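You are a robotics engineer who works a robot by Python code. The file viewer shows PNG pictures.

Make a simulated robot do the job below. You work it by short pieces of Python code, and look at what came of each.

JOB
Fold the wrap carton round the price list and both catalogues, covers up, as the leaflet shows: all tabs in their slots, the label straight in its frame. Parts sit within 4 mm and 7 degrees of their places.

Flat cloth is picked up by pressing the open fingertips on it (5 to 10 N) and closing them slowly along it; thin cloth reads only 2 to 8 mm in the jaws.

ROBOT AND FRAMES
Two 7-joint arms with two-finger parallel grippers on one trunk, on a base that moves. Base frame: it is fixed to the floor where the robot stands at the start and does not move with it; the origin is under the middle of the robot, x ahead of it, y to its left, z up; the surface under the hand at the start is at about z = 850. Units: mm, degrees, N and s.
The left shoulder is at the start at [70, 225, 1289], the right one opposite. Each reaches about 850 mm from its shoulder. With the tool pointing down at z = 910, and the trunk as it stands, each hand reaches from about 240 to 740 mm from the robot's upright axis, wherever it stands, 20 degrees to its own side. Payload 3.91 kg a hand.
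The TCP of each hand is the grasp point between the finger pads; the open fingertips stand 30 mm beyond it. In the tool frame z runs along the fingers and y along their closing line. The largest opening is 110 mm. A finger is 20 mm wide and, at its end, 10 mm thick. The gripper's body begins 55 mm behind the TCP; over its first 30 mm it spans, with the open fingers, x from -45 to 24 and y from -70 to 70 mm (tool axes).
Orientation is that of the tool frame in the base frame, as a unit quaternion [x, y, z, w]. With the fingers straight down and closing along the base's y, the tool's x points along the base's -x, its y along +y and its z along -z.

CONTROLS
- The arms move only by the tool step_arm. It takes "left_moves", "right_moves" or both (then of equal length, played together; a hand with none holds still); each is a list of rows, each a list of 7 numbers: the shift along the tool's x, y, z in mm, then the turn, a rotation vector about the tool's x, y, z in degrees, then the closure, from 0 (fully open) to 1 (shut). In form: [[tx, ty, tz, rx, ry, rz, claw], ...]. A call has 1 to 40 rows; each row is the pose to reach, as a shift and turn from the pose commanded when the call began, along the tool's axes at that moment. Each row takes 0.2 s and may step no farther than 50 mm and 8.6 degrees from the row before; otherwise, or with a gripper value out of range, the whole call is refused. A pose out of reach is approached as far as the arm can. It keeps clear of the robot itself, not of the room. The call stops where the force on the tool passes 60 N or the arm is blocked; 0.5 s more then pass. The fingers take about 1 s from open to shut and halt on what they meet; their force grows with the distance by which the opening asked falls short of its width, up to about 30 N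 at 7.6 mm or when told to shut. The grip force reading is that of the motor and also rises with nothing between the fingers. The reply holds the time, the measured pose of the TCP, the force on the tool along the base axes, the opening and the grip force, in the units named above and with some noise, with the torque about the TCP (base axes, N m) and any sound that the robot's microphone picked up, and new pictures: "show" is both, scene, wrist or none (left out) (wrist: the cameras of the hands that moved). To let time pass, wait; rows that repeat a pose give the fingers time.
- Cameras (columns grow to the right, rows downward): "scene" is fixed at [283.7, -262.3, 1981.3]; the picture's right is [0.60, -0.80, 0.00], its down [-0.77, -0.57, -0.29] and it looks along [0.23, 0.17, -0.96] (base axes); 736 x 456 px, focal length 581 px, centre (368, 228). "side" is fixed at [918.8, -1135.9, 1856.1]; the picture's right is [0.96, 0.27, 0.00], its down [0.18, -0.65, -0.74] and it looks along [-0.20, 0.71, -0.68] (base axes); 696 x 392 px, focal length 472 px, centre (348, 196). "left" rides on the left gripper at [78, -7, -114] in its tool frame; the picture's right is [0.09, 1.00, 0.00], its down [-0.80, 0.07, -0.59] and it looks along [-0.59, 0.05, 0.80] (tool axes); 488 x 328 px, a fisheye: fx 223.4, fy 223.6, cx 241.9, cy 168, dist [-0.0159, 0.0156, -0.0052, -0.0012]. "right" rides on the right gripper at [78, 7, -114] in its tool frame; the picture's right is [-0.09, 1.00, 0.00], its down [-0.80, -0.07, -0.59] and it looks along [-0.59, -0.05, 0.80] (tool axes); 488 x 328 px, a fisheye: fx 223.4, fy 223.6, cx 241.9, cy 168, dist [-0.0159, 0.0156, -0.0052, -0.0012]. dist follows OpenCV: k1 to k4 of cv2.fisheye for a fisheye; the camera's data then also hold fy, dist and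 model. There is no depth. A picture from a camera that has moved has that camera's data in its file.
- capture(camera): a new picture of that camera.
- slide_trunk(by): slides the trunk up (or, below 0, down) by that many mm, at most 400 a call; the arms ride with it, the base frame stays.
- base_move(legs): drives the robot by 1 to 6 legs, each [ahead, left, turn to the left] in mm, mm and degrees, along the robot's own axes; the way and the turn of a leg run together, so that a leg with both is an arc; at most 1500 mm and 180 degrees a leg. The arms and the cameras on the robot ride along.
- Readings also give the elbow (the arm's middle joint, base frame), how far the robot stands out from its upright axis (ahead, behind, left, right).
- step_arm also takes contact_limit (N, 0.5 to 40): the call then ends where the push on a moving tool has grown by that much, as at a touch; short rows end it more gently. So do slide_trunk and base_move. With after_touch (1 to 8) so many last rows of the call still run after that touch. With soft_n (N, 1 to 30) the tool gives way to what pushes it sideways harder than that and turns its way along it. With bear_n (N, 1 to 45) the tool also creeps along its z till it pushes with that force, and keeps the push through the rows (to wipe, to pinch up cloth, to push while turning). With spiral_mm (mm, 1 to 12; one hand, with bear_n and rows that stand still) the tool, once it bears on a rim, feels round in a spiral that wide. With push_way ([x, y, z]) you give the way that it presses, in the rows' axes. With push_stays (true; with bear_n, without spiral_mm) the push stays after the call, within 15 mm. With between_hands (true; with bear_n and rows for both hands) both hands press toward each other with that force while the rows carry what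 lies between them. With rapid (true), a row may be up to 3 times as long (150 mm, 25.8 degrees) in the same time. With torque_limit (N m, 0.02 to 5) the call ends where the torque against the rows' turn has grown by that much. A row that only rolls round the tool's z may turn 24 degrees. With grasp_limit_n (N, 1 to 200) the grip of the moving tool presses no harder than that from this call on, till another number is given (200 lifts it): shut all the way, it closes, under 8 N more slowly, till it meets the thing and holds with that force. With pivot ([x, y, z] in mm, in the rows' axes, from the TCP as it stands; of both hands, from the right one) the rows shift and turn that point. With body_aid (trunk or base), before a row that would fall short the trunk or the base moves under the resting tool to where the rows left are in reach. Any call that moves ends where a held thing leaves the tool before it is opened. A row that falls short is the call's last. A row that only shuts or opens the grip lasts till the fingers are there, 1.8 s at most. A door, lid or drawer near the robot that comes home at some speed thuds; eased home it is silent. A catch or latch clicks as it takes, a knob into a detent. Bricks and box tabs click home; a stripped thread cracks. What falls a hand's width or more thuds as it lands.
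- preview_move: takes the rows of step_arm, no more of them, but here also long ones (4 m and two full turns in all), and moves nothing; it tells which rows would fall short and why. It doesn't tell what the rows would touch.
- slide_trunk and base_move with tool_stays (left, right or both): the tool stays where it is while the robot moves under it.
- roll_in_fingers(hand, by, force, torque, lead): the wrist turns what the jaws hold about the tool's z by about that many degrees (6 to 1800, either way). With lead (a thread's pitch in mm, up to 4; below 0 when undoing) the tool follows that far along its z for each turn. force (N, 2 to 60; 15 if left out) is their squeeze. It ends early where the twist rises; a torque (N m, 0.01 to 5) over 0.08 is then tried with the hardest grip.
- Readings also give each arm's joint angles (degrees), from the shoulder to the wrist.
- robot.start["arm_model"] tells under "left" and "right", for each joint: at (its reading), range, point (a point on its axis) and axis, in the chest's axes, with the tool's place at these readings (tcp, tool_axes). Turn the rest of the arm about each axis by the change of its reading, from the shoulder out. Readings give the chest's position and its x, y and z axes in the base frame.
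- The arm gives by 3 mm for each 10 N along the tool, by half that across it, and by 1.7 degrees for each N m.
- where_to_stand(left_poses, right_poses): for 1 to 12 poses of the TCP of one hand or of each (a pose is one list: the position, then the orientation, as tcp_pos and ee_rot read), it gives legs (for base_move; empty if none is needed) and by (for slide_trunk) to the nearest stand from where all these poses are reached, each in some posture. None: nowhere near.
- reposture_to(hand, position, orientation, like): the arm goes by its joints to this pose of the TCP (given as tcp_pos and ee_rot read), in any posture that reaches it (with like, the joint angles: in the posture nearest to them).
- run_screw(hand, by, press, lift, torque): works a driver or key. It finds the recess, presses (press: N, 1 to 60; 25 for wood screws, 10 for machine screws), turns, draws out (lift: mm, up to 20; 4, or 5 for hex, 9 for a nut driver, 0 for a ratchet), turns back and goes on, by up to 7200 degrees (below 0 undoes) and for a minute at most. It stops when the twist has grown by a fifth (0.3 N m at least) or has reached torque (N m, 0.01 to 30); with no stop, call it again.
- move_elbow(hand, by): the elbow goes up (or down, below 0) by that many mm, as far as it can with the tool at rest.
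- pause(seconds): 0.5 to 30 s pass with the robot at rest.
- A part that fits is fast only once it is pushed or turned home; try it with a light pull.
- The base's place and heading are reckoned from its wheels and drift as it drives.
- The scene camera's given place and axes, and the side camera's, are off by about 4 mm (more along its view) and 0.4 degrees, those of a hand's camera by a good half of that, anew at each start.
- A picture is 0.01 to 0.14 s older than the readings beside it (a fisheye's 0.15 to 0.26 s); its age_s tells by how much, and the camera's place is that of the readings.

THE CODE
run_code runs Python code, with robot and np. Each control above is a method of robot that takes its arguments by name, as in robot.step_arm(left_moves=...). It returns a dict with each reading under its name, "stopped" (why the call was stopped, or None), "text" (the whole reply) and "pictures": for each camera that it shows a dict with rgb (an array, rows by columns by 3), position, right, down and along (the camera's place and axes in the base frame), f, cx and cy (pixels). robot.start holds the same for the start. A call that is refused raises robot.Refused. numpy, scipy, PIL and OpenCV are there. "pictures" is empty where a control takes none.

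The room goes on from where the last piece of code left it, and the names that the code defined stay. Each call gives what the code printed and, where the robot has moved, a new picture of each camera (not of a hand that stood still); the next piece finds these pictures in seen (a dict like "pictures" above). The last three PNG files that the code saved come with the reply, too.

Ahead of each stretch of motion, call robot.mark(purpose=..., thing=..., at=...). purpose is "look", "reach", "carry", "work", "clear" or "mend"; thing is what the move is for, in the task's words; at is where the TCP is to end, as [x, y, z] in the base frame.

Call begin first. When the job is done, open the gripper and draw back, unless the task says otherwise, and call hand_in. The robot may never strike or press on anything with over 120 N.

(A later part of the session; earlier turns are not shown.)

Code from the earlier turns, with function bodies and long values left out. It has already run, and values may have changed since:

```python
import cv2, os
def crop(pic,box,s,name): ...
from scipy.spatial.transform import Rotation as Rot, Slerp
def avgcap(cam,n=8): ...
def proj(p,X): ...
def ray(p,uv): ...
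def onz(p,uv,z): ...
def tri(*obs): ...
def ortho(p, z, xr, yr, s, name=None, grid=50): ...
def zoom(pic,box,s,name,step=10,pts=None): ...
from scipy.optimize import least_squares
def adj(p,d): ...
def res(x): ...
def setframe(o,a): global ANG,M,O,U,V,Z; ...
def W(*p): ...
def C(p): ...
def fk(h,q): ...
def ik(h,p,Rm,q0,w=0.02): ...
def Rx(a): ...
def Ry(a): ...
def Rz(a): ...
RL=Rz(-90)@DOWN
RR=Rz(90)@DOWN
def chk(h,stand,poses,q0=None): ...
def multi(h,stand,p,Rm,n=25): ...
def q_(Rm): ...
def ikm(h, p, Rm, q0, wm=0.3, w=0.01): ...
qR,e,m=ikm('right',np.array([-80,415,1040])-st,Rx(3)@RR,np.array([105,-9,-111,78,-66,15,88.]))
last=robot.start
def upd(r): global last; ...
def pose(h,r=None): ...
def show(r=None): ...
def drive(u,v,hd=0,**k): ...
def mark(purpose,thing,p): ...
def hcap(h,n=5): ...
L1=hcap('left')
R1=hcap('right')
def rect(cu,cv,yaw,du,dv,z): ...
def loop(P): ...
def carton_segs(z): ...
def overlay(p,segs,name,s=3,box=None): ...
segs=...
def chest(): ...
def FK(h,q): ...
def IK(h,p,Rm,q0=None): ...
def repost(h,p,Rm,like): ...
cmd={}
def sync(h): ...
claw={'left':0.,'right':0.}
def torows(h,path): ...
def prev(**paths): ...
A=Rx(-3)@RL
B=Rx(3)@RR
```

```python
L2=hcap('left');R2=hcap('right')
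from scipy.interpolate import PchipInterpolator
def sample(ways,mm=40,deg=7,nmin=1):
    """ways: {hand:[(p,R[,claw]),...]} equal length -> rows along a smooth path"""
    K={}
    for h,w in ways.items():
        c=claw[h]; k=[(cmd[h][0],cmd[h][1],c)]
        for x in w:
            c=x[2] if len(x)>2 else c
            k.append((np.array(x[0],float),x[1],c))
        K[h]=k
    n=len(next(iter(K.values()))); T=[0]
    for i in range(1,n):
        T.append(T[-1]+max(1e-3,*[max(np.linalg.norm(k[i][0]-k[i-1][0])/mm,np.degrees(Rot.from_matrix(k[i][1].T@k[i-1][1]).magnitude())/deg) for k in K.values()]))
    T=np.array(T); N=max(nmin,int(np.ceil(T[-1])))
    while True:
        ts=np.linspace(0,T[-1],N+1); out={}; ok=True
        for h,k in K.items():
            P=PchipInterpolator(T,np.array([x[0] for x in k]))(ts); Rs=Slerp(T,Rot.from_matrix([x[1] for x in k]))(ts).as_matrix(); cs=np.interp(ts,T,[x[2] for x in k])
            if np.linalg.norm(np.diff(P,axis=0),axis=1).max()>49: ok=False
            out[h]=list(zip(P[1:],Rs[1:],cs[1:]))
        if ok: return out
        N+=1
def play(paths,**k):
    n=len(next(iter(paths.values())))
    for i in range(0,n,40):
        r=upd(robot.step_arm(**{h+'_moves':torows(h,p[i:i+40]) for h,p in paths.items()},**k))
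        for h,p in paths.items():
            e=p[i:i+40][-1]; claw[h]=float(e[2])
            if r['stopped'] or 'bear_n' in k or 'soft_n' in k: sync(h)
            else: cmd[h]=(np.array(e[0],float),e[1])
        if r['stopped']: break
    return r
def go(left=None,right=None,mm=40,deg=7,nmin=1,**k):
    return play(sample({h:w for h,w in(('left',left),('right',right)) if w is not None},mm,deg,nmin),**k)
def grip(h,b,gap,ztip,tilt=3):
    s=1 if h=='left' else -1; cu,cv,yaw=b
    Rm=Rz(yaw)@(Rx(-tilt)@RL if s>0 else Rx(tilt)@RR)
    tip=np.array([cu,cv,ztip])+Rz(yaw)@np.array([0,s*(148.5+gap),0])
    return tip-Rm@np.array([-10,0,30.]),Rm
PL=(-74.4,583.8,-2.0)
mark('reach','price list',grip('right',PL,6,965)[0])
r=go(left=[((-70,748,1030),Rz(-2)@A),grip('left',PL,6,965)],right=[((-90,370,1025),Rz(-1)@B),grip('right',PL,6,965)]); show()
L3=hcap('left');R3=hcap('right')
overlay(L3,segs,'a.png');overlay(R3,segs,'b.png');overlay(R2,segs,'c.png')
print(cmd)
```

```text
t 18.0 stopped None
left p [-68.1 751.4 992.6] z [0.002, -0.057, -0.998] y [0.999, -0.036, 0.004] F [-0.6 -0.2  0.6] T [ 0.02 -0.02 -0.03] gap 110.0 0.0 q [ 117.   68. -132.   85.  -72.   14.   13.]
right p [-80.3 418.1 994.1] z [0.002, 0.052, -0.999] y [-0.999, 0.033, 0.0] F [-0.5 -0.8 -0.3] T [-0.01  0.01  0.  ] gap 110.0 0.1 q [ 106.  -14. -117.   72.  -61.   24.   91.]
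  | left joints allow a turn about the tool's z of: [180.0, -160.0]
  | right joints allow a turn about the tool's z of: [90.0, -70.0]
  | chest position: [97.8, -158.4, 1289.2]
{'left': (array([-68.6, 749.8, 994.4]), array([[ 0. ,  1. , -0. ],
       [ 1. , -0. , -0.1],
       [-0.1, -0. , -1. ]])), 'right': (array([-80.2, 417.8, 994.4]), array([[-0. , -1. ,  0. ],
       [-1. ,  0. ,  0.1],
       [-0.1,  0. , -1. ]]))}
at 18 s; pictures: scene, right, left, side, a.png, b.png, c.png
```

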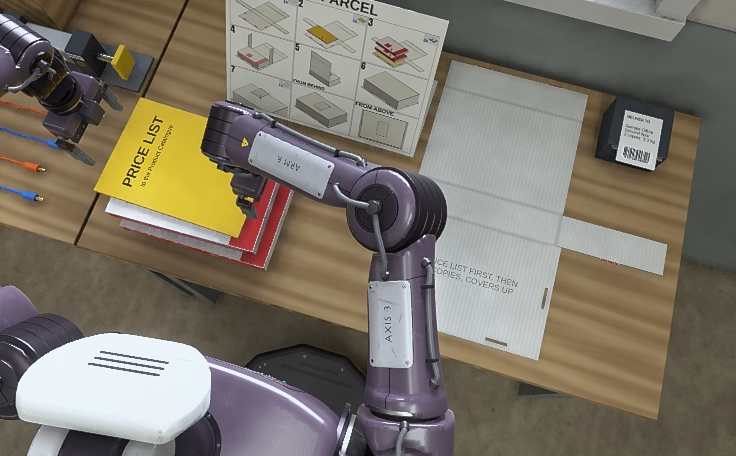

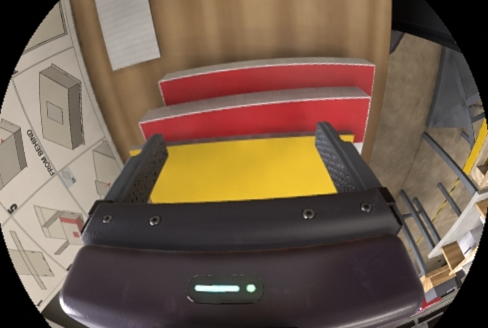

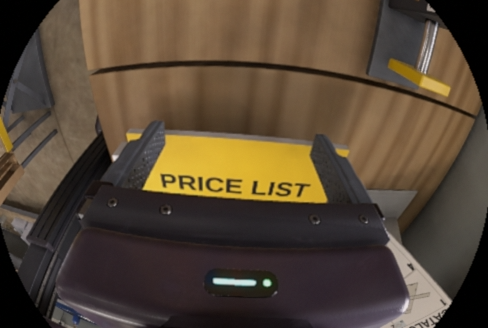

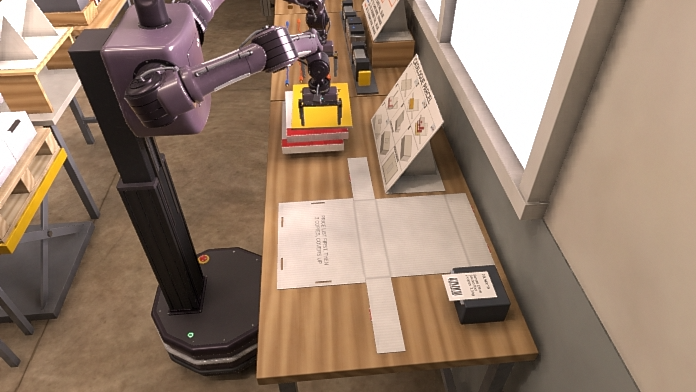

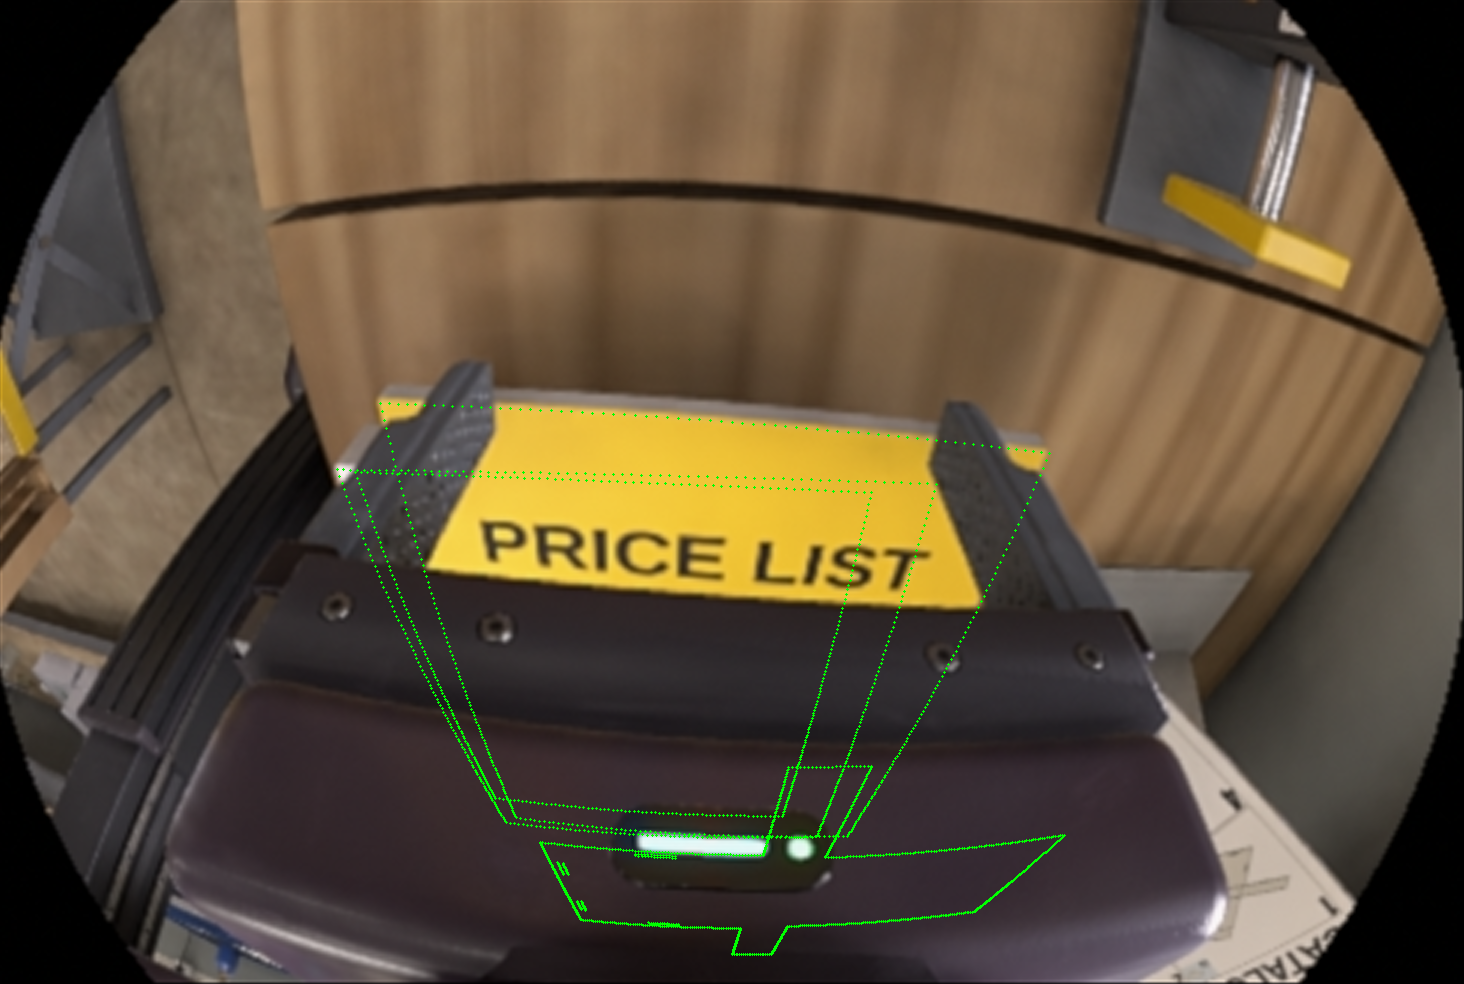

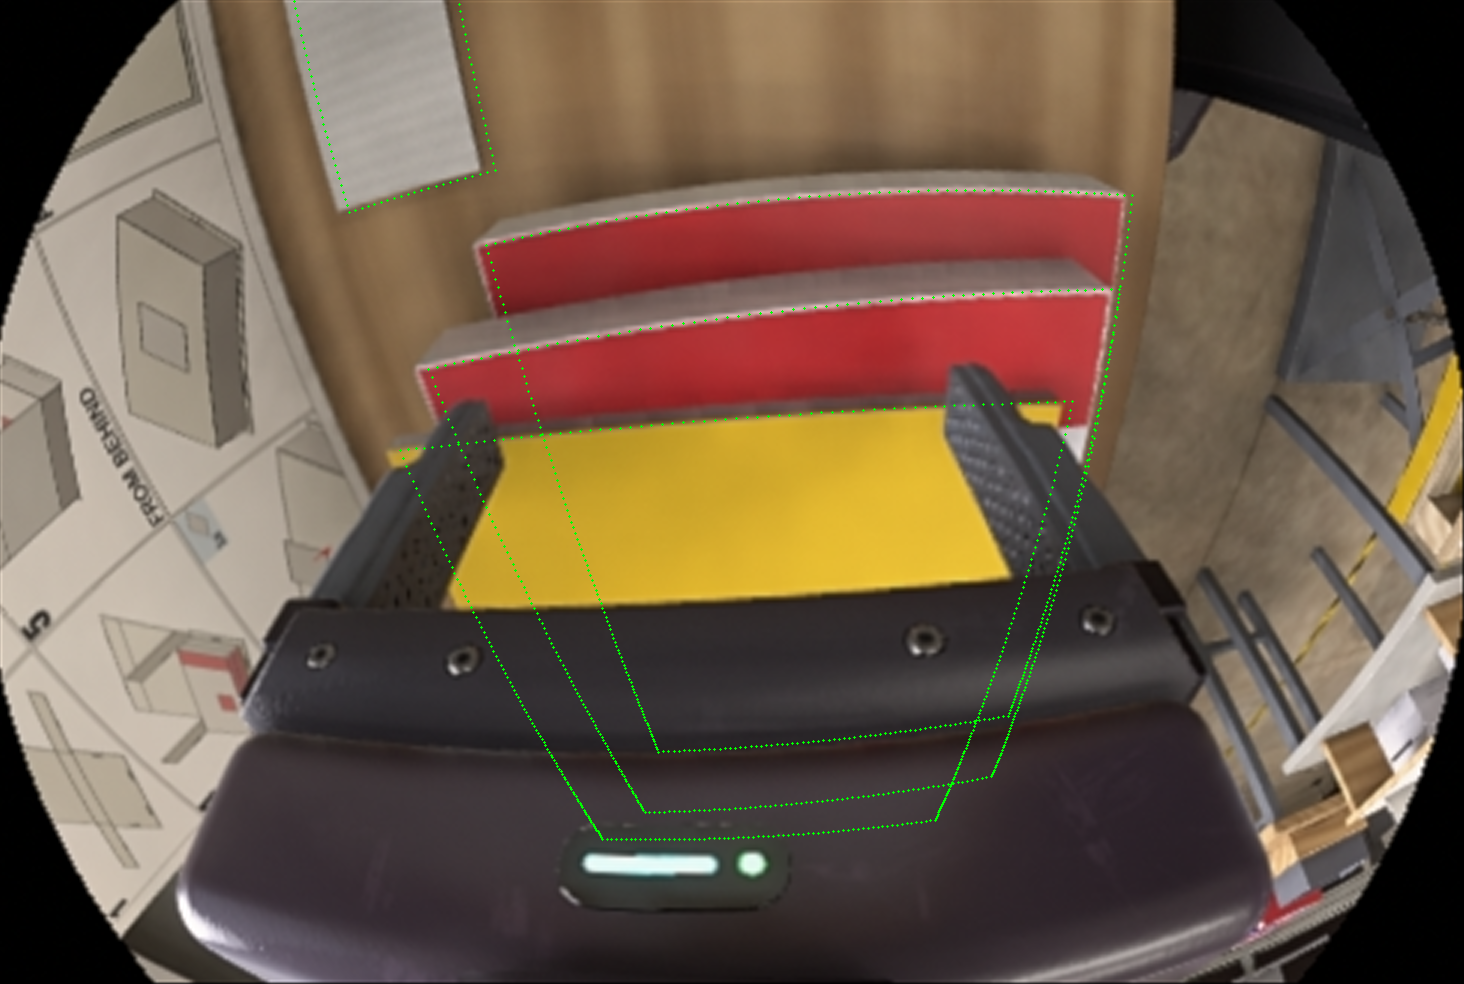

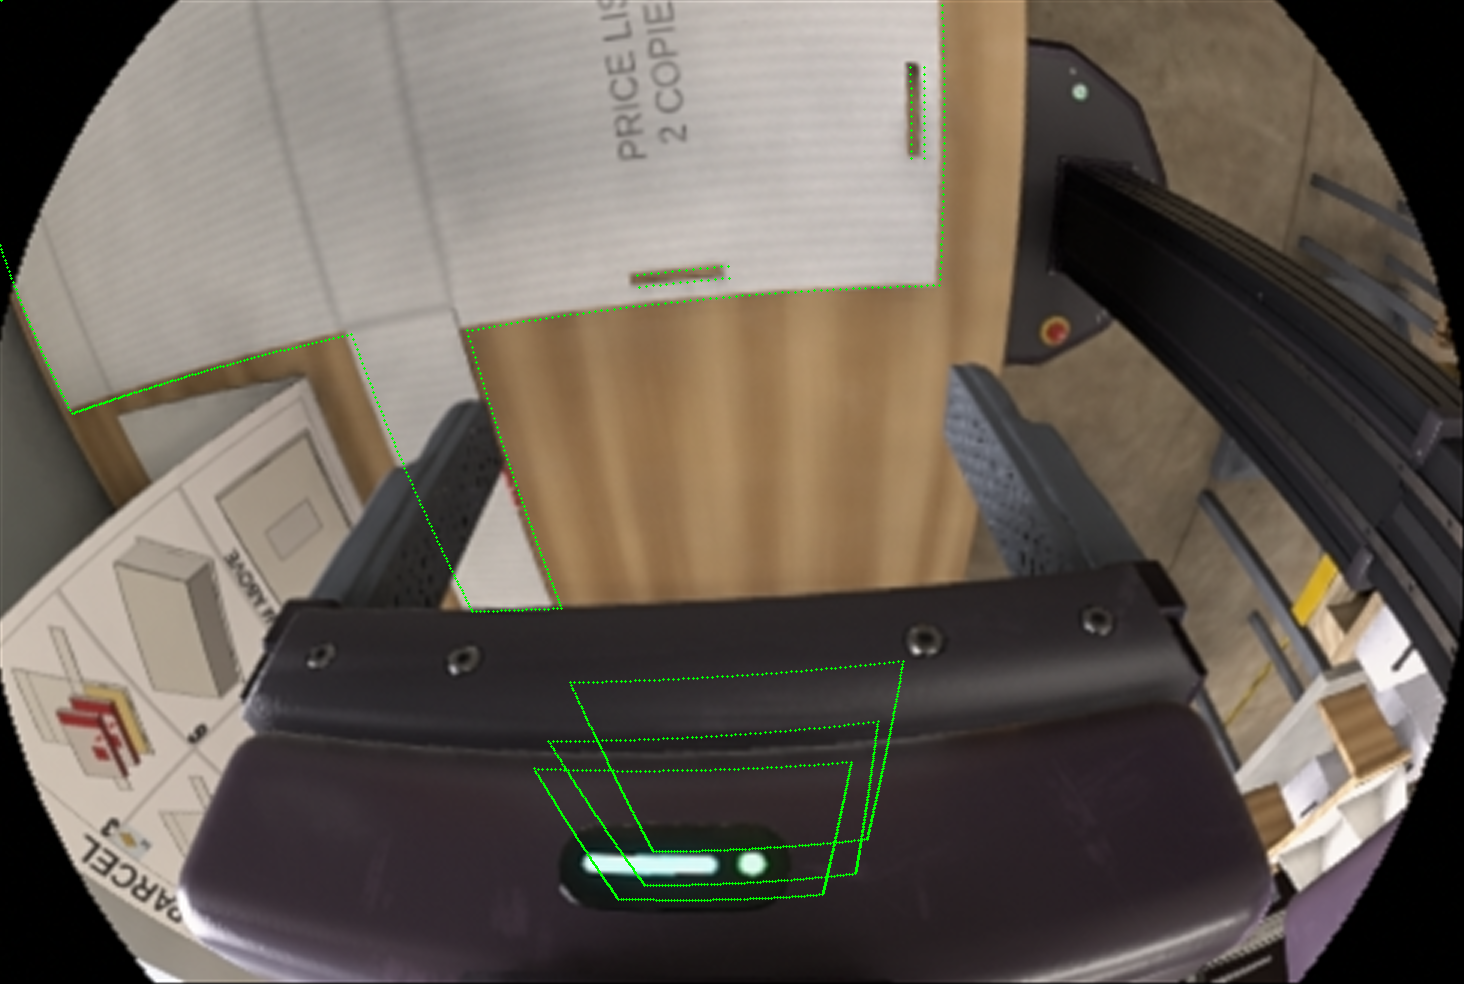

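```python
from scipy.ndimage import map_coordinates
GM={}
for h,poly in dict(right=[(80,200),(100,196),(126,152),(137,148),(148,129),(166,129),(172,155),(152,199),(333,188),(310,146),(312,117),(331,117),(343,137),(354,139),(382,183),(395,184),(440,328),(40,328)],
                   left=[(82,178),(105,177),(135,135),(150,116),(168,117),(169,145),(148,186),(325,197),(305,156),(311,129),(330,129),(342,152),(352,155),(376,199),(390,200),(430,328),(40,328)]).items():
    m=np.zeros((328,488),np.uint8); cv2.circle(m,(242,168),240,1,-1); cv2.fillPoly(m,[np.array(poly)],0); m[:3]=0; GM[h]=m
def hadj(p,d):
    q=dict(p); Rc=np.stack([p['right'],p['down'],p['along']],1); Rn=Rc@Rot.from_rotvec(np.radians(d[3:6])).as_matrix()
    q['position']=p['position']+Rc@d[:3]; q['right'],q['down'],q['along']=Rn.T; return q
def edges(p,seg,rad=4,step=6,thr=6,mask=None):
    a,b=seg; Ln=np.linalg.norm(b-a)
    if Ln<15: return []
    ts=np.linspace(4/Ln,1-4/Ln,max(2,int(Ln/step))); out=[]; im=p['rgb'].astype(float); H,Wd=im.shape[:2]
    mask=GM.get(p.get('hand')) if mask is None else mask
    for t in ts:
        X=a+(b-a)*t
        if (W(X)-p['position'])@p['along']<10: continue
        q=proj(p,W(X)); d=proj(p,W(X+(b-a)/Ln))-q; d/=np.linalg.norm(d); n=np.array([-d[1],d[0]])
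        s=np.arange(-rad,rad+.01,.25); P=q+s[:,None]*n
        if P.min()<1 or P[:,0].max()>Wd-2 or P[:,1].max()>H-2: continue
        if mask is not None and not mask[int(q[1]),int(q[0])]: continue
        pr=np.mean([np.stack([map_coordinates(im[...,c],[(P+k*d)[:,1],(P+k*d)[:,0]],order=1) for c in range(3)],1) for k in(-1,0,1)],0)
        g=np.linalg.norm(pr[4:]-pr[:-4],axis=1); i=np.argmax(g)
        if g[i]<thr or i<2 or i>len(g)-3: continue
        w=np.clip(g[max(0,i-4):i+5]-.6*g[i],0,None); so=(s[2:-2][max(0,i-4):i+5]*w).sum()/w.sum()
        out.append((t,q+so*n,n))
    return out
def xf(segs,du,dv,yaw,c=(-110,0,0)):
    Rm=Rz(yaw); c=np.array(c,float); return [(Rm@(a-c)+c+[du,dv,0],Rm@(b-c)+c+[du,dv,0]) for a,b in segs]
def model(x):
    return xf(carton_segs(x[3]),*x[:3])+loop(rect(x[4],x[5],x[6],x[16],x[17],x[7]))+loop(rect(x[8],x[9],x[10],x[16],x[17],x[11]))+loop(rect(x[12],x[13],x[14],x[16],x[17],x[15]))
# book edges: 0 right,1 far,2 left,3 near
iP,iC1,iC2=28,32,36
views=[(L1,[7,9,10,iP,iP+1,iP+2,iP+3,iC1+2,iC1+3]),(L2,[iP+1,iP+2,iP+3]),(L3,[iP+1,iP+2,iP+3]),
       (R1,[0,1,2,3,7,8,9,10,11,iP,iP+1]),(R2,[6,7,9,10,11]),(R3,[7,8,9,iP,iP+1,iP+3])]
ptobs=[(3,(428,54.2),(iC2,0)),(5,(375.5,64.7),(iC2,0)),(5,(157.5,81.5),(iC2,1)),(5,(370.5,96.5),(iC1,0)),(5,(138.3,122.7),(iC1,1)),(5,(128.7,150.5),(iP,1)),(5,(354.3,134.7),(iP,0)),(2,(125.3,133),(iP+2,1)),(2,(349.3,150.2),(iP+2,0))]
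fing=dict(right=[((10,-55,30),(161.6,133.0)),((-10,-55,30),(168,154.6)),((10,55,30),(316.6,121.8)),((-10,55,30),(314.6,144.6))],
          left=[((10,-55,30),(163,120.8)),((-10,-55,30),(164.8,143.2)),((10,55,30),(315.4,133.8)),((-10,55,30),(309.7,155))])
TP={h:pose(h) for h in fing}; FP=dict(left=L3,right=R3)
for h in fing: print(h,[ (proj(FP[h],W(TP[h][0]+TP[h][1]@np.array(a)))-b).round(1) for a,b in fing[h]])
x=np.r_[0,0,0,856,-74.4,583.8,-2,943,-98.4,556.2,1.15,934,-114,531.3,0,906,210,297,np.zeros(12),np.zeros(6*len(views))]; x00=x.copy()
def cam(x,i):
    p=views[i][0]; return hadj(p,(x[18:24] if p['hand']=='left' else x[24:30])+x[30+6*i:36+6*i])
for it,rad in enumerate((5,3,2.5)):
    sg=model(x); E=[]
    for i,(p,ids) in enumerate(views):
        for j in ids:
            e=edges(cam(x,i),sg[j],rad)
            if e: E.append((i,j,np.array([a[0] for a in e]),np.array([a[1] for a in e]),np.array([a[2] for a in e])))
    def f(x):
        sg=model(x); cs=[cam(x,i) for i in range(len(views))]; r=[]
        for i,j,t,q,n in E:
            a,b=sg[j]; r.append(((proj(cs[i],W(a+(b-a)*t[:,None]))-q)*n).sum(1)/.7)
        for i,uv,(j,k) in ptobs: r.append((proj(cs[i],W(sg[j][k]))-uv)/.5)
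        for h in fing:
            c=hadj(FP[h],x[18:24] if h=='left' else x[24:30])
            for a,b in fing[h]: r.append((proj(c,W(TP[h][0]+TP[h][1]@np.array(a)))-b)/.6)
        r.append(x[18:30]/np.tile([2,2,2,.3,.3,.3],2)); r.append(x[30:]/np.tile([.4,.4,.4,.08,.08,.08],len(views))); r.append((x[16:18]-x00[16:18])/1); r.append((x[:16]-x00[:16])/10)
        return np.concatenate(r)
    s=least_squares(f,x,loss='soft_l1'); x=s.x
    with np.printoptions(precision=2): print(np.median(abs(s.fun)),x[:16].reshape(4,4).tolist().__repr__()[:0],x[:18],'\n',x[18:30])
with np.printoptions(precision=2): print(x[30:].reshape(-1,6))
overlay(cam(x,5),model(x),'a.png');overlay(cam(x,2),model(x),'b.png')
```

```text
right [array([ 6.5, -1.2]), array([ 6.4, -0.6]), array([-0.3, -1.6]), array([-0.4, -0.9])]
left [array([ 6.5, -2.5]), array([ 6.5, -1.5]), array([ 0.8, -3.6]), array([ 0.3, -2.7])]
0.1423237919828711  [   3.51   -0.31    0.15  850.57  -72.5   585.     -1.92  937.11  -96.56  557.28    1.07  928.18 -112.53  531.99    0.03  901.46  209.66  296.76] 
 [ 3.13 -2.8   4.54 -0.16 -0.09 -0.29  2.64 -1.39  7.52  0.36 -0.01 -0.39]
0.13880102115338824  [   3.68   -0.29    0.11  850.55  -72.29  584.91   -1.92  937.08  -96.4   557.16    1.05  928.   -112.32  531.93   -0.    901.39  209.7   296.73] 
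 [ 3.09 -2.89  4.21 -0.2  -0.09 -0.3   2.82 -1.43  7.56  0.34 -0.06 -0.37]
0.14280874249970948  [   3.7    -0.27    0.11  850.54  -72.29  584.93   -1.92  937.08  -96.39  557.19    1.05  927.98 -112.31  531.95   -0.01  901.37  209.71  296.74] 
 [ 3.07 -2.88  4.22 -0.19 -0.09 -0.3   2.84 -1.44  7.57  0.34 -0.07 -0.37]
[[-0.01  0.32 -1.39 -0.01 -0.   -0.04]
 [-0.11  0.94  0.01 -0.14 -0.03  0.  ]
 [ 0.11 -0.89  0.15  0.05  0.01  0.02]
 [ 0.7  -0.13 -0.37 -0.    0.08  0.  ]
 [-1.35 -0.2   0.62  0.02 -0.06 -0.11]
 [ 0.11 -0.4  -0.15  0.09 -0.02  0.07]]
at 18 s; pictures: a.png, b.png
```

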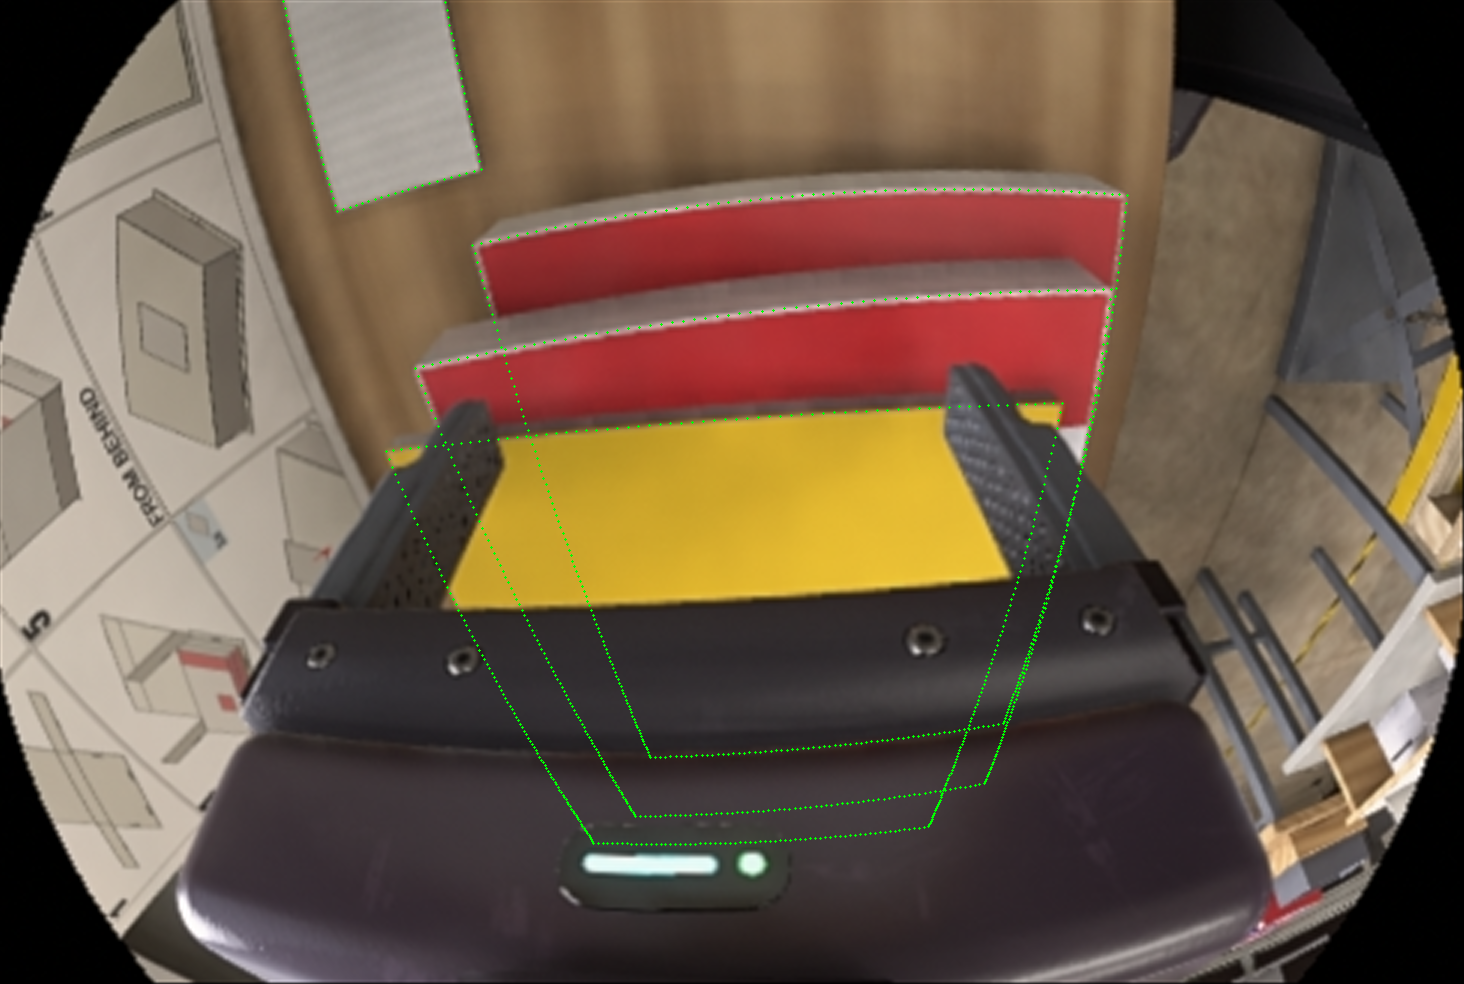

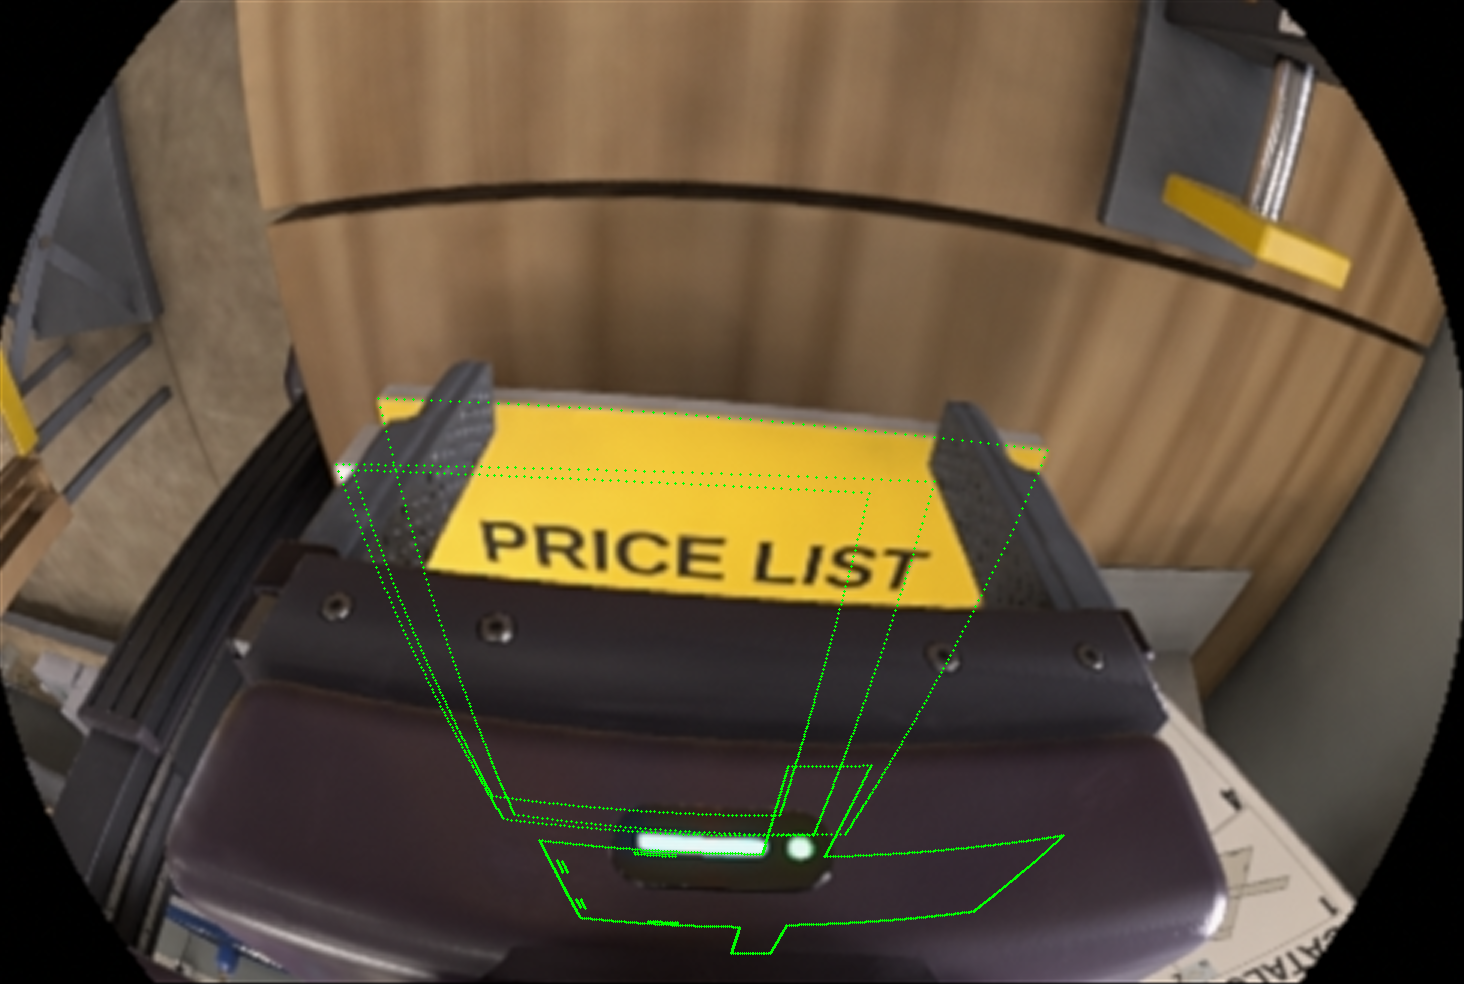

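```python
PL=(-72.8,584.6,-1.92)
mark('reach','price list',grip('right',PL,5,931)[0])
r=go(left=[grip('left',PL,5,924)],right=[grip('right',PL,5,924)],mm=3.5,contact_limit=3); show()
def tip(h,x=-10,y=0):
    p,Rm=pose(h); return p+Rm@np.array([x,y,30.])
print(tip('left'),tip('right'),tip('right',10))
L4=hcap('left');R4=hcap('right')
zoom(L4,(90,90,400,210),5,'a.png');zoom(R4,(90,90,400,210),5,'b.png')
```

```text
t 20.7 stopped stopped in row 11 (right hand): the force on the tool changed by as much as was asked; the commanded pose now lies on the row's line, as far along as the tool got
left p [-66.7 750.3 962.9] z [0.002, -0.057, -0.998] y [0.999, -0.036, 0.004] F [-0.8  0.5 -1. ] T [ 0.03 -0.01 -0.01] gap 110.0 0.1 q [ 109.   67. -128.   83.  -70.   12.   13.]
right p [-77.7 420.8 961.4] z [0.002, 0.052, -0.999] y [-0.999, 0.033, 0.0] F [-0.  -0.1  0.4] T [ 0.01  0.01 -0.01] gap 110.0 0.0 q [ 102.  -15. -120.   70.  -59.   22.   90.]
  | left joints allow a turn about the tool's z of: [190.0, -160.0]
  | right joints allow a turn about the tool's z of: [100.0, -60.0]
  | chest position: [97.9, -159.2, 1290.2]
  | stopped in row 11 (right hand): the force on the tool changed by as much as was asked; the commanded pose now lies on the row's line, as far along as the tool got
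[-67.  738.6 933.5] [-77.3 432.3 932. ] [-78.  412.4 930.9]
at 21 s; pictures: scene, right, left, side, a.png, b.png
```

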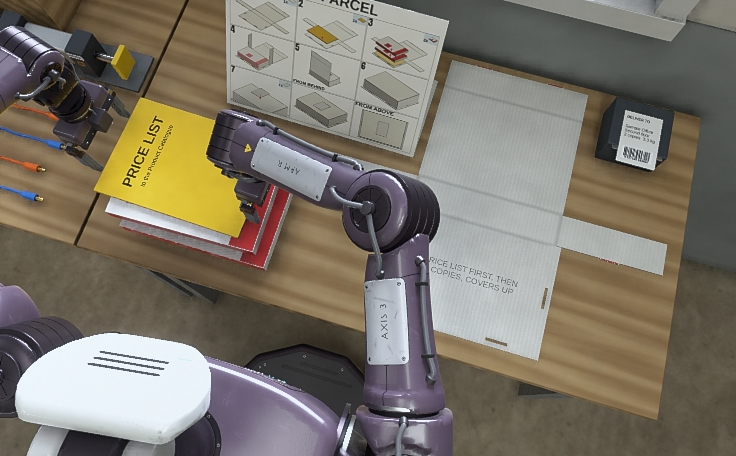

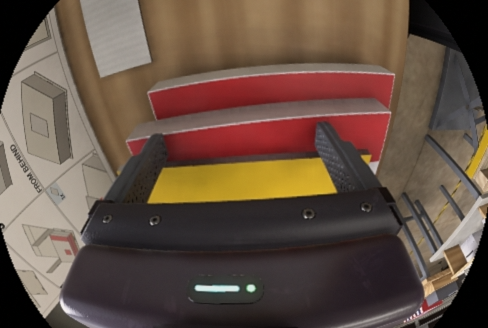

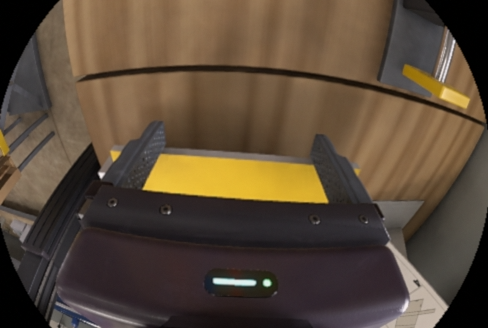

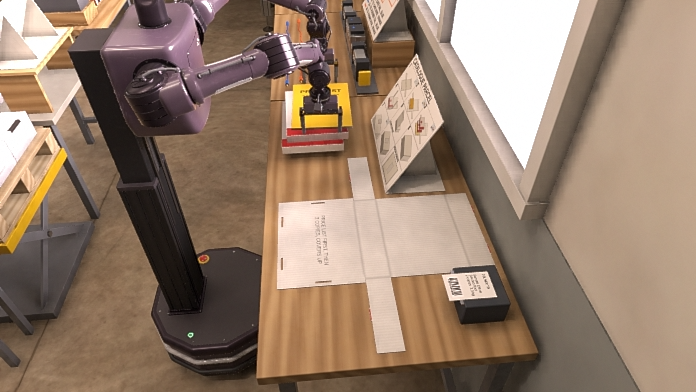

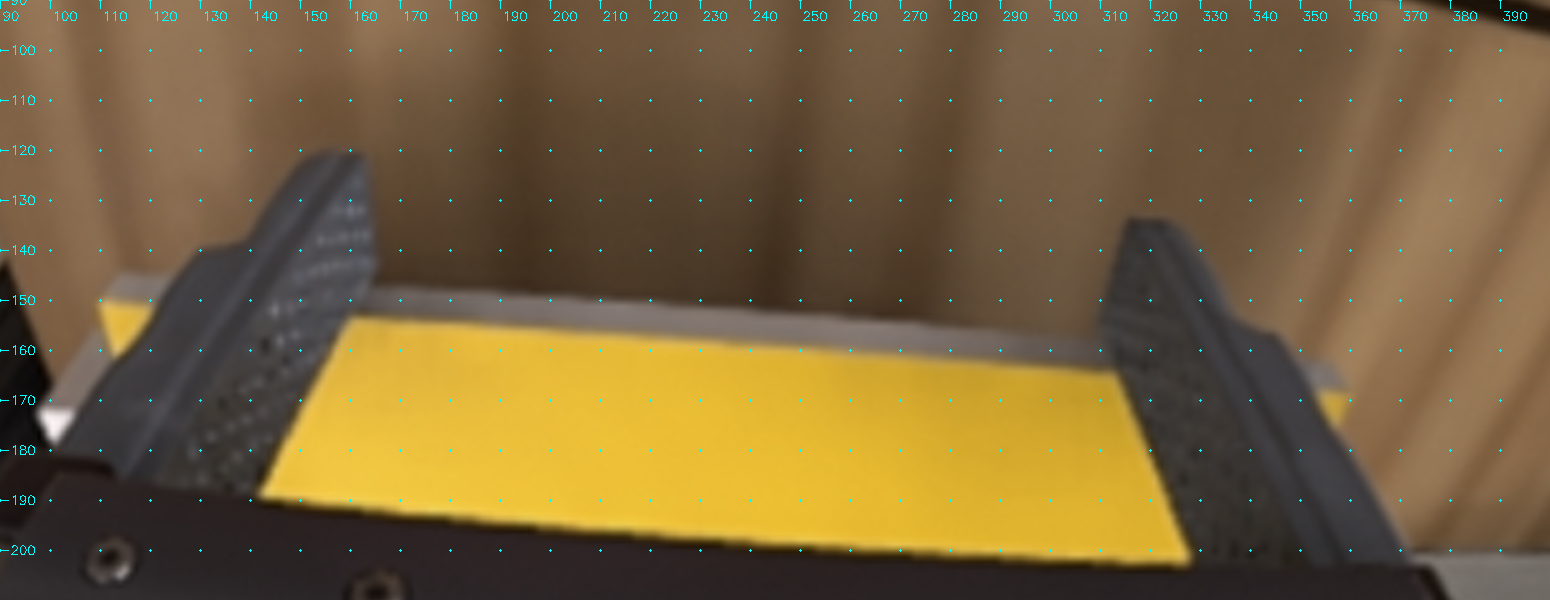

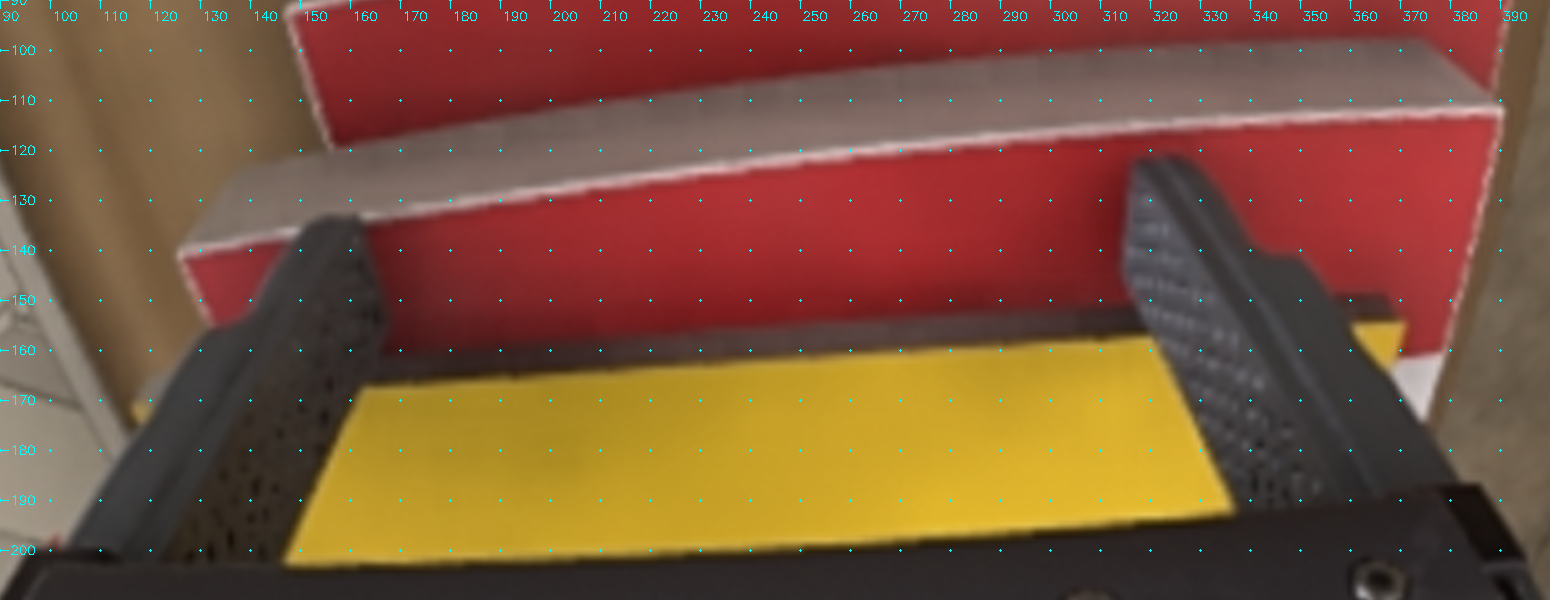

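```python
cmd['left']=grip('left',PL,5,934.0); cmd['right']=grip('right',PL,5,932.2)
def play(paths,**k):
    n=len(next(iter(paths.values())))
    for i in range(0,n,40):
        off={h:pose(h)[0]-cmd[h][0] for h in paths}
        r=upd(robot.step_arm(**{h+'_moves':torows(h,p[i:i+40]) for h,p in paths.items()},**k))
        for h,p in paths.items():
            seg=p[i:i+40]; e=seg[-1]
            if r['stopped']:
                pm,Rm=pose(h); pm=pm-off[h]; ks=[(cmd[h][0],cmd[h][1],claw[h])]+list(seg); ts=np.linspace(0,len(seg),len(seg)*20+1); ii=np.arange(len(ks))
                P=np.stack([np.interp(ts,ii,[a[0][c] for a in ks]) for c in range(3)],1); Rs=Slerp(ii,Rot.from_matrix([a[1] for a in ks]))(ts)
                j=np.argmin(np.linalg.norm(P-pm,axis=1)**2+(100*(Rs*Rot.from_matrix(Rm).inv()).magnitude())**2)
                e=(P[j],Rs[j].as_matrix(),np.interp(ts[j],ii,[a[2] for a in ks]))
            claw[h]=float(e[2]); cmd[h]=(np.array(e[0],float),e[1])
        if r['stopped']: break
    return r
def show(r=None):
    r=r or last
    print('t',r['time_s'],'stopped',r.get('stopped'))
    for h in('left','right'):
        p,Rm=pose(h,r)
        with np.printoptions(precision=2):
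            print(h,'p',p.round(1),'err',(p-cmd[h][0]).round(1),np.degrees(Rot.from_matrix(Rm@cmd[h][1].T).as_rotvec()).round(1),'F',(np.array(r[h+'_force'])@M).round(1),'T',np.array(r[h+'_wrist_torque'])@M,'gap',r[h+'_finger_gap'],r[h+'_grasp_force'],'q',np.round(r[h+'_joint angles']))
    for l in r['text'].split('\n'):
        if not l.startswith(('left_','right_','time_s','trunk travel','stands out','chest axes','robot x','left joints','right joints','stopped')): print('  |',l)
mark('reach','price list',grip('right',PL,-2,933)[0])
r=go(left=[grip('left',PL,-2.5,933.5)],right=[grip('right',PL,-2.5,933)],nmin=4); show()
print(tip('left'),tip('right'))
```

```text
t 21.9 stopped None
left p [-67.4 745.9 962.2] err [ 0.1  3.9 -0.7] [ 0.1 -0.1  0. ] F [-0.3  6.2  1.2] T [0.17 0.04 0.01] gap 110.0 0.0 q [ 108.   67. -128.   84.  -69.   12.   14.]
right p [-77.3 425.3 961.6] err [ 0.8 -1.8 -0.8] [-0.5  0.1  0.1] F [ 0.7 -4.1  0.4] T [-0.11 -0.03 -0.05] gap 110.0 0.2 q [ 102.  -17. -120.   68.  -60.   22.   90.]
  | chest position: [97.7, -158.9, 1290.3]
[-67.7 734.5 932.7] [-77.  436.6 932.1]
at 22 s; pictures: scene, right, left, side
```

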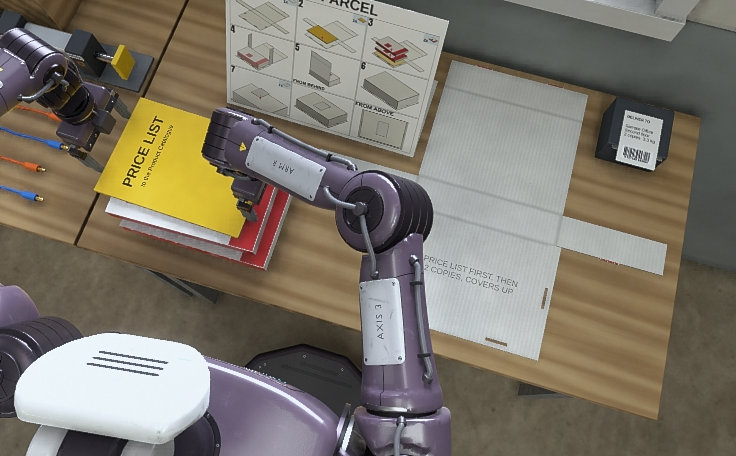

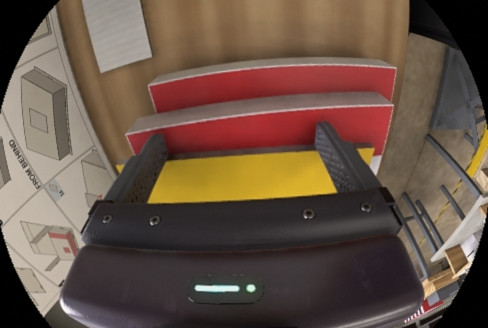

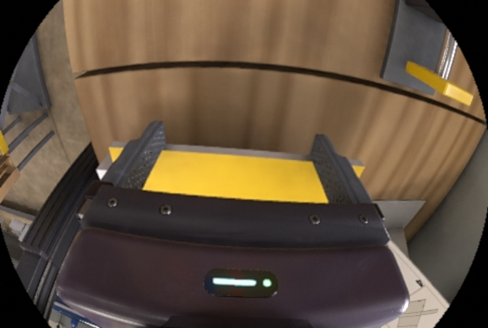

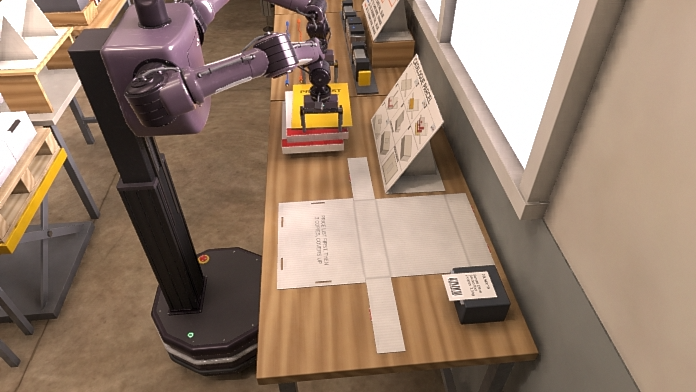

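```python
def bookway(ways):
    # ways: [(du,dv,dz,dyaw)] of the held book from where it is now -> waypoints of both hands
    c=(cmd['left'][0]+cmd['right'][0])/2
    return {h:[(c+np.array(w[:3])+Rz(w[3])@(cmd[h][0]-c),Rz(w[3])@cmd[h][1]) for w in ways] for h in('left','right')}
def carry(ways,n,mm=25,still=0,nmin=1,**k):
    pa=sample(bookway(ways),mm,5,nmin)
    pa={h:[(cmd[h][0],cmd[h][1],claw[h])]*still+p for h,p in pa.items()}
    return play(pa,bear_n=n,between_hands=True,**k)
mark('carry','price list',(-107,-160,885))
r=carry([(0,0,18,0)],18,mm=5,still=2); show(); print(tip('left'),tip('right'))
```

```text
t 23.5 stopped None
left p [-68.4 733.3 979.3] err [-0.9 -8.8 -1.6] [-0.2 -0.2 -0.1] F [ 0.  -0.2 -0.3] T [-0.02  0.04  0.  ] gap 110.0 0.0 q [ 110.   68. -126.   86.  -72.   11.   15.]
right p [-77.2 437.  980.4] err [ 0.9  9.9 -0. ] [-0.   0.2  0.3] F [-0.4 -0.3 -0.4] T [-0.01 -0.01 -0.01] gap 110.0 0.1 q [ 103.  -18. -118.   66.  -61.   24.   90.]
  | chest position: [97.8, -159.2, 1290.3]
[-68.7 721.6 949.9] [-76.9 448.6 951. ]
at 24 s; pictures: scene, right, left, side
```

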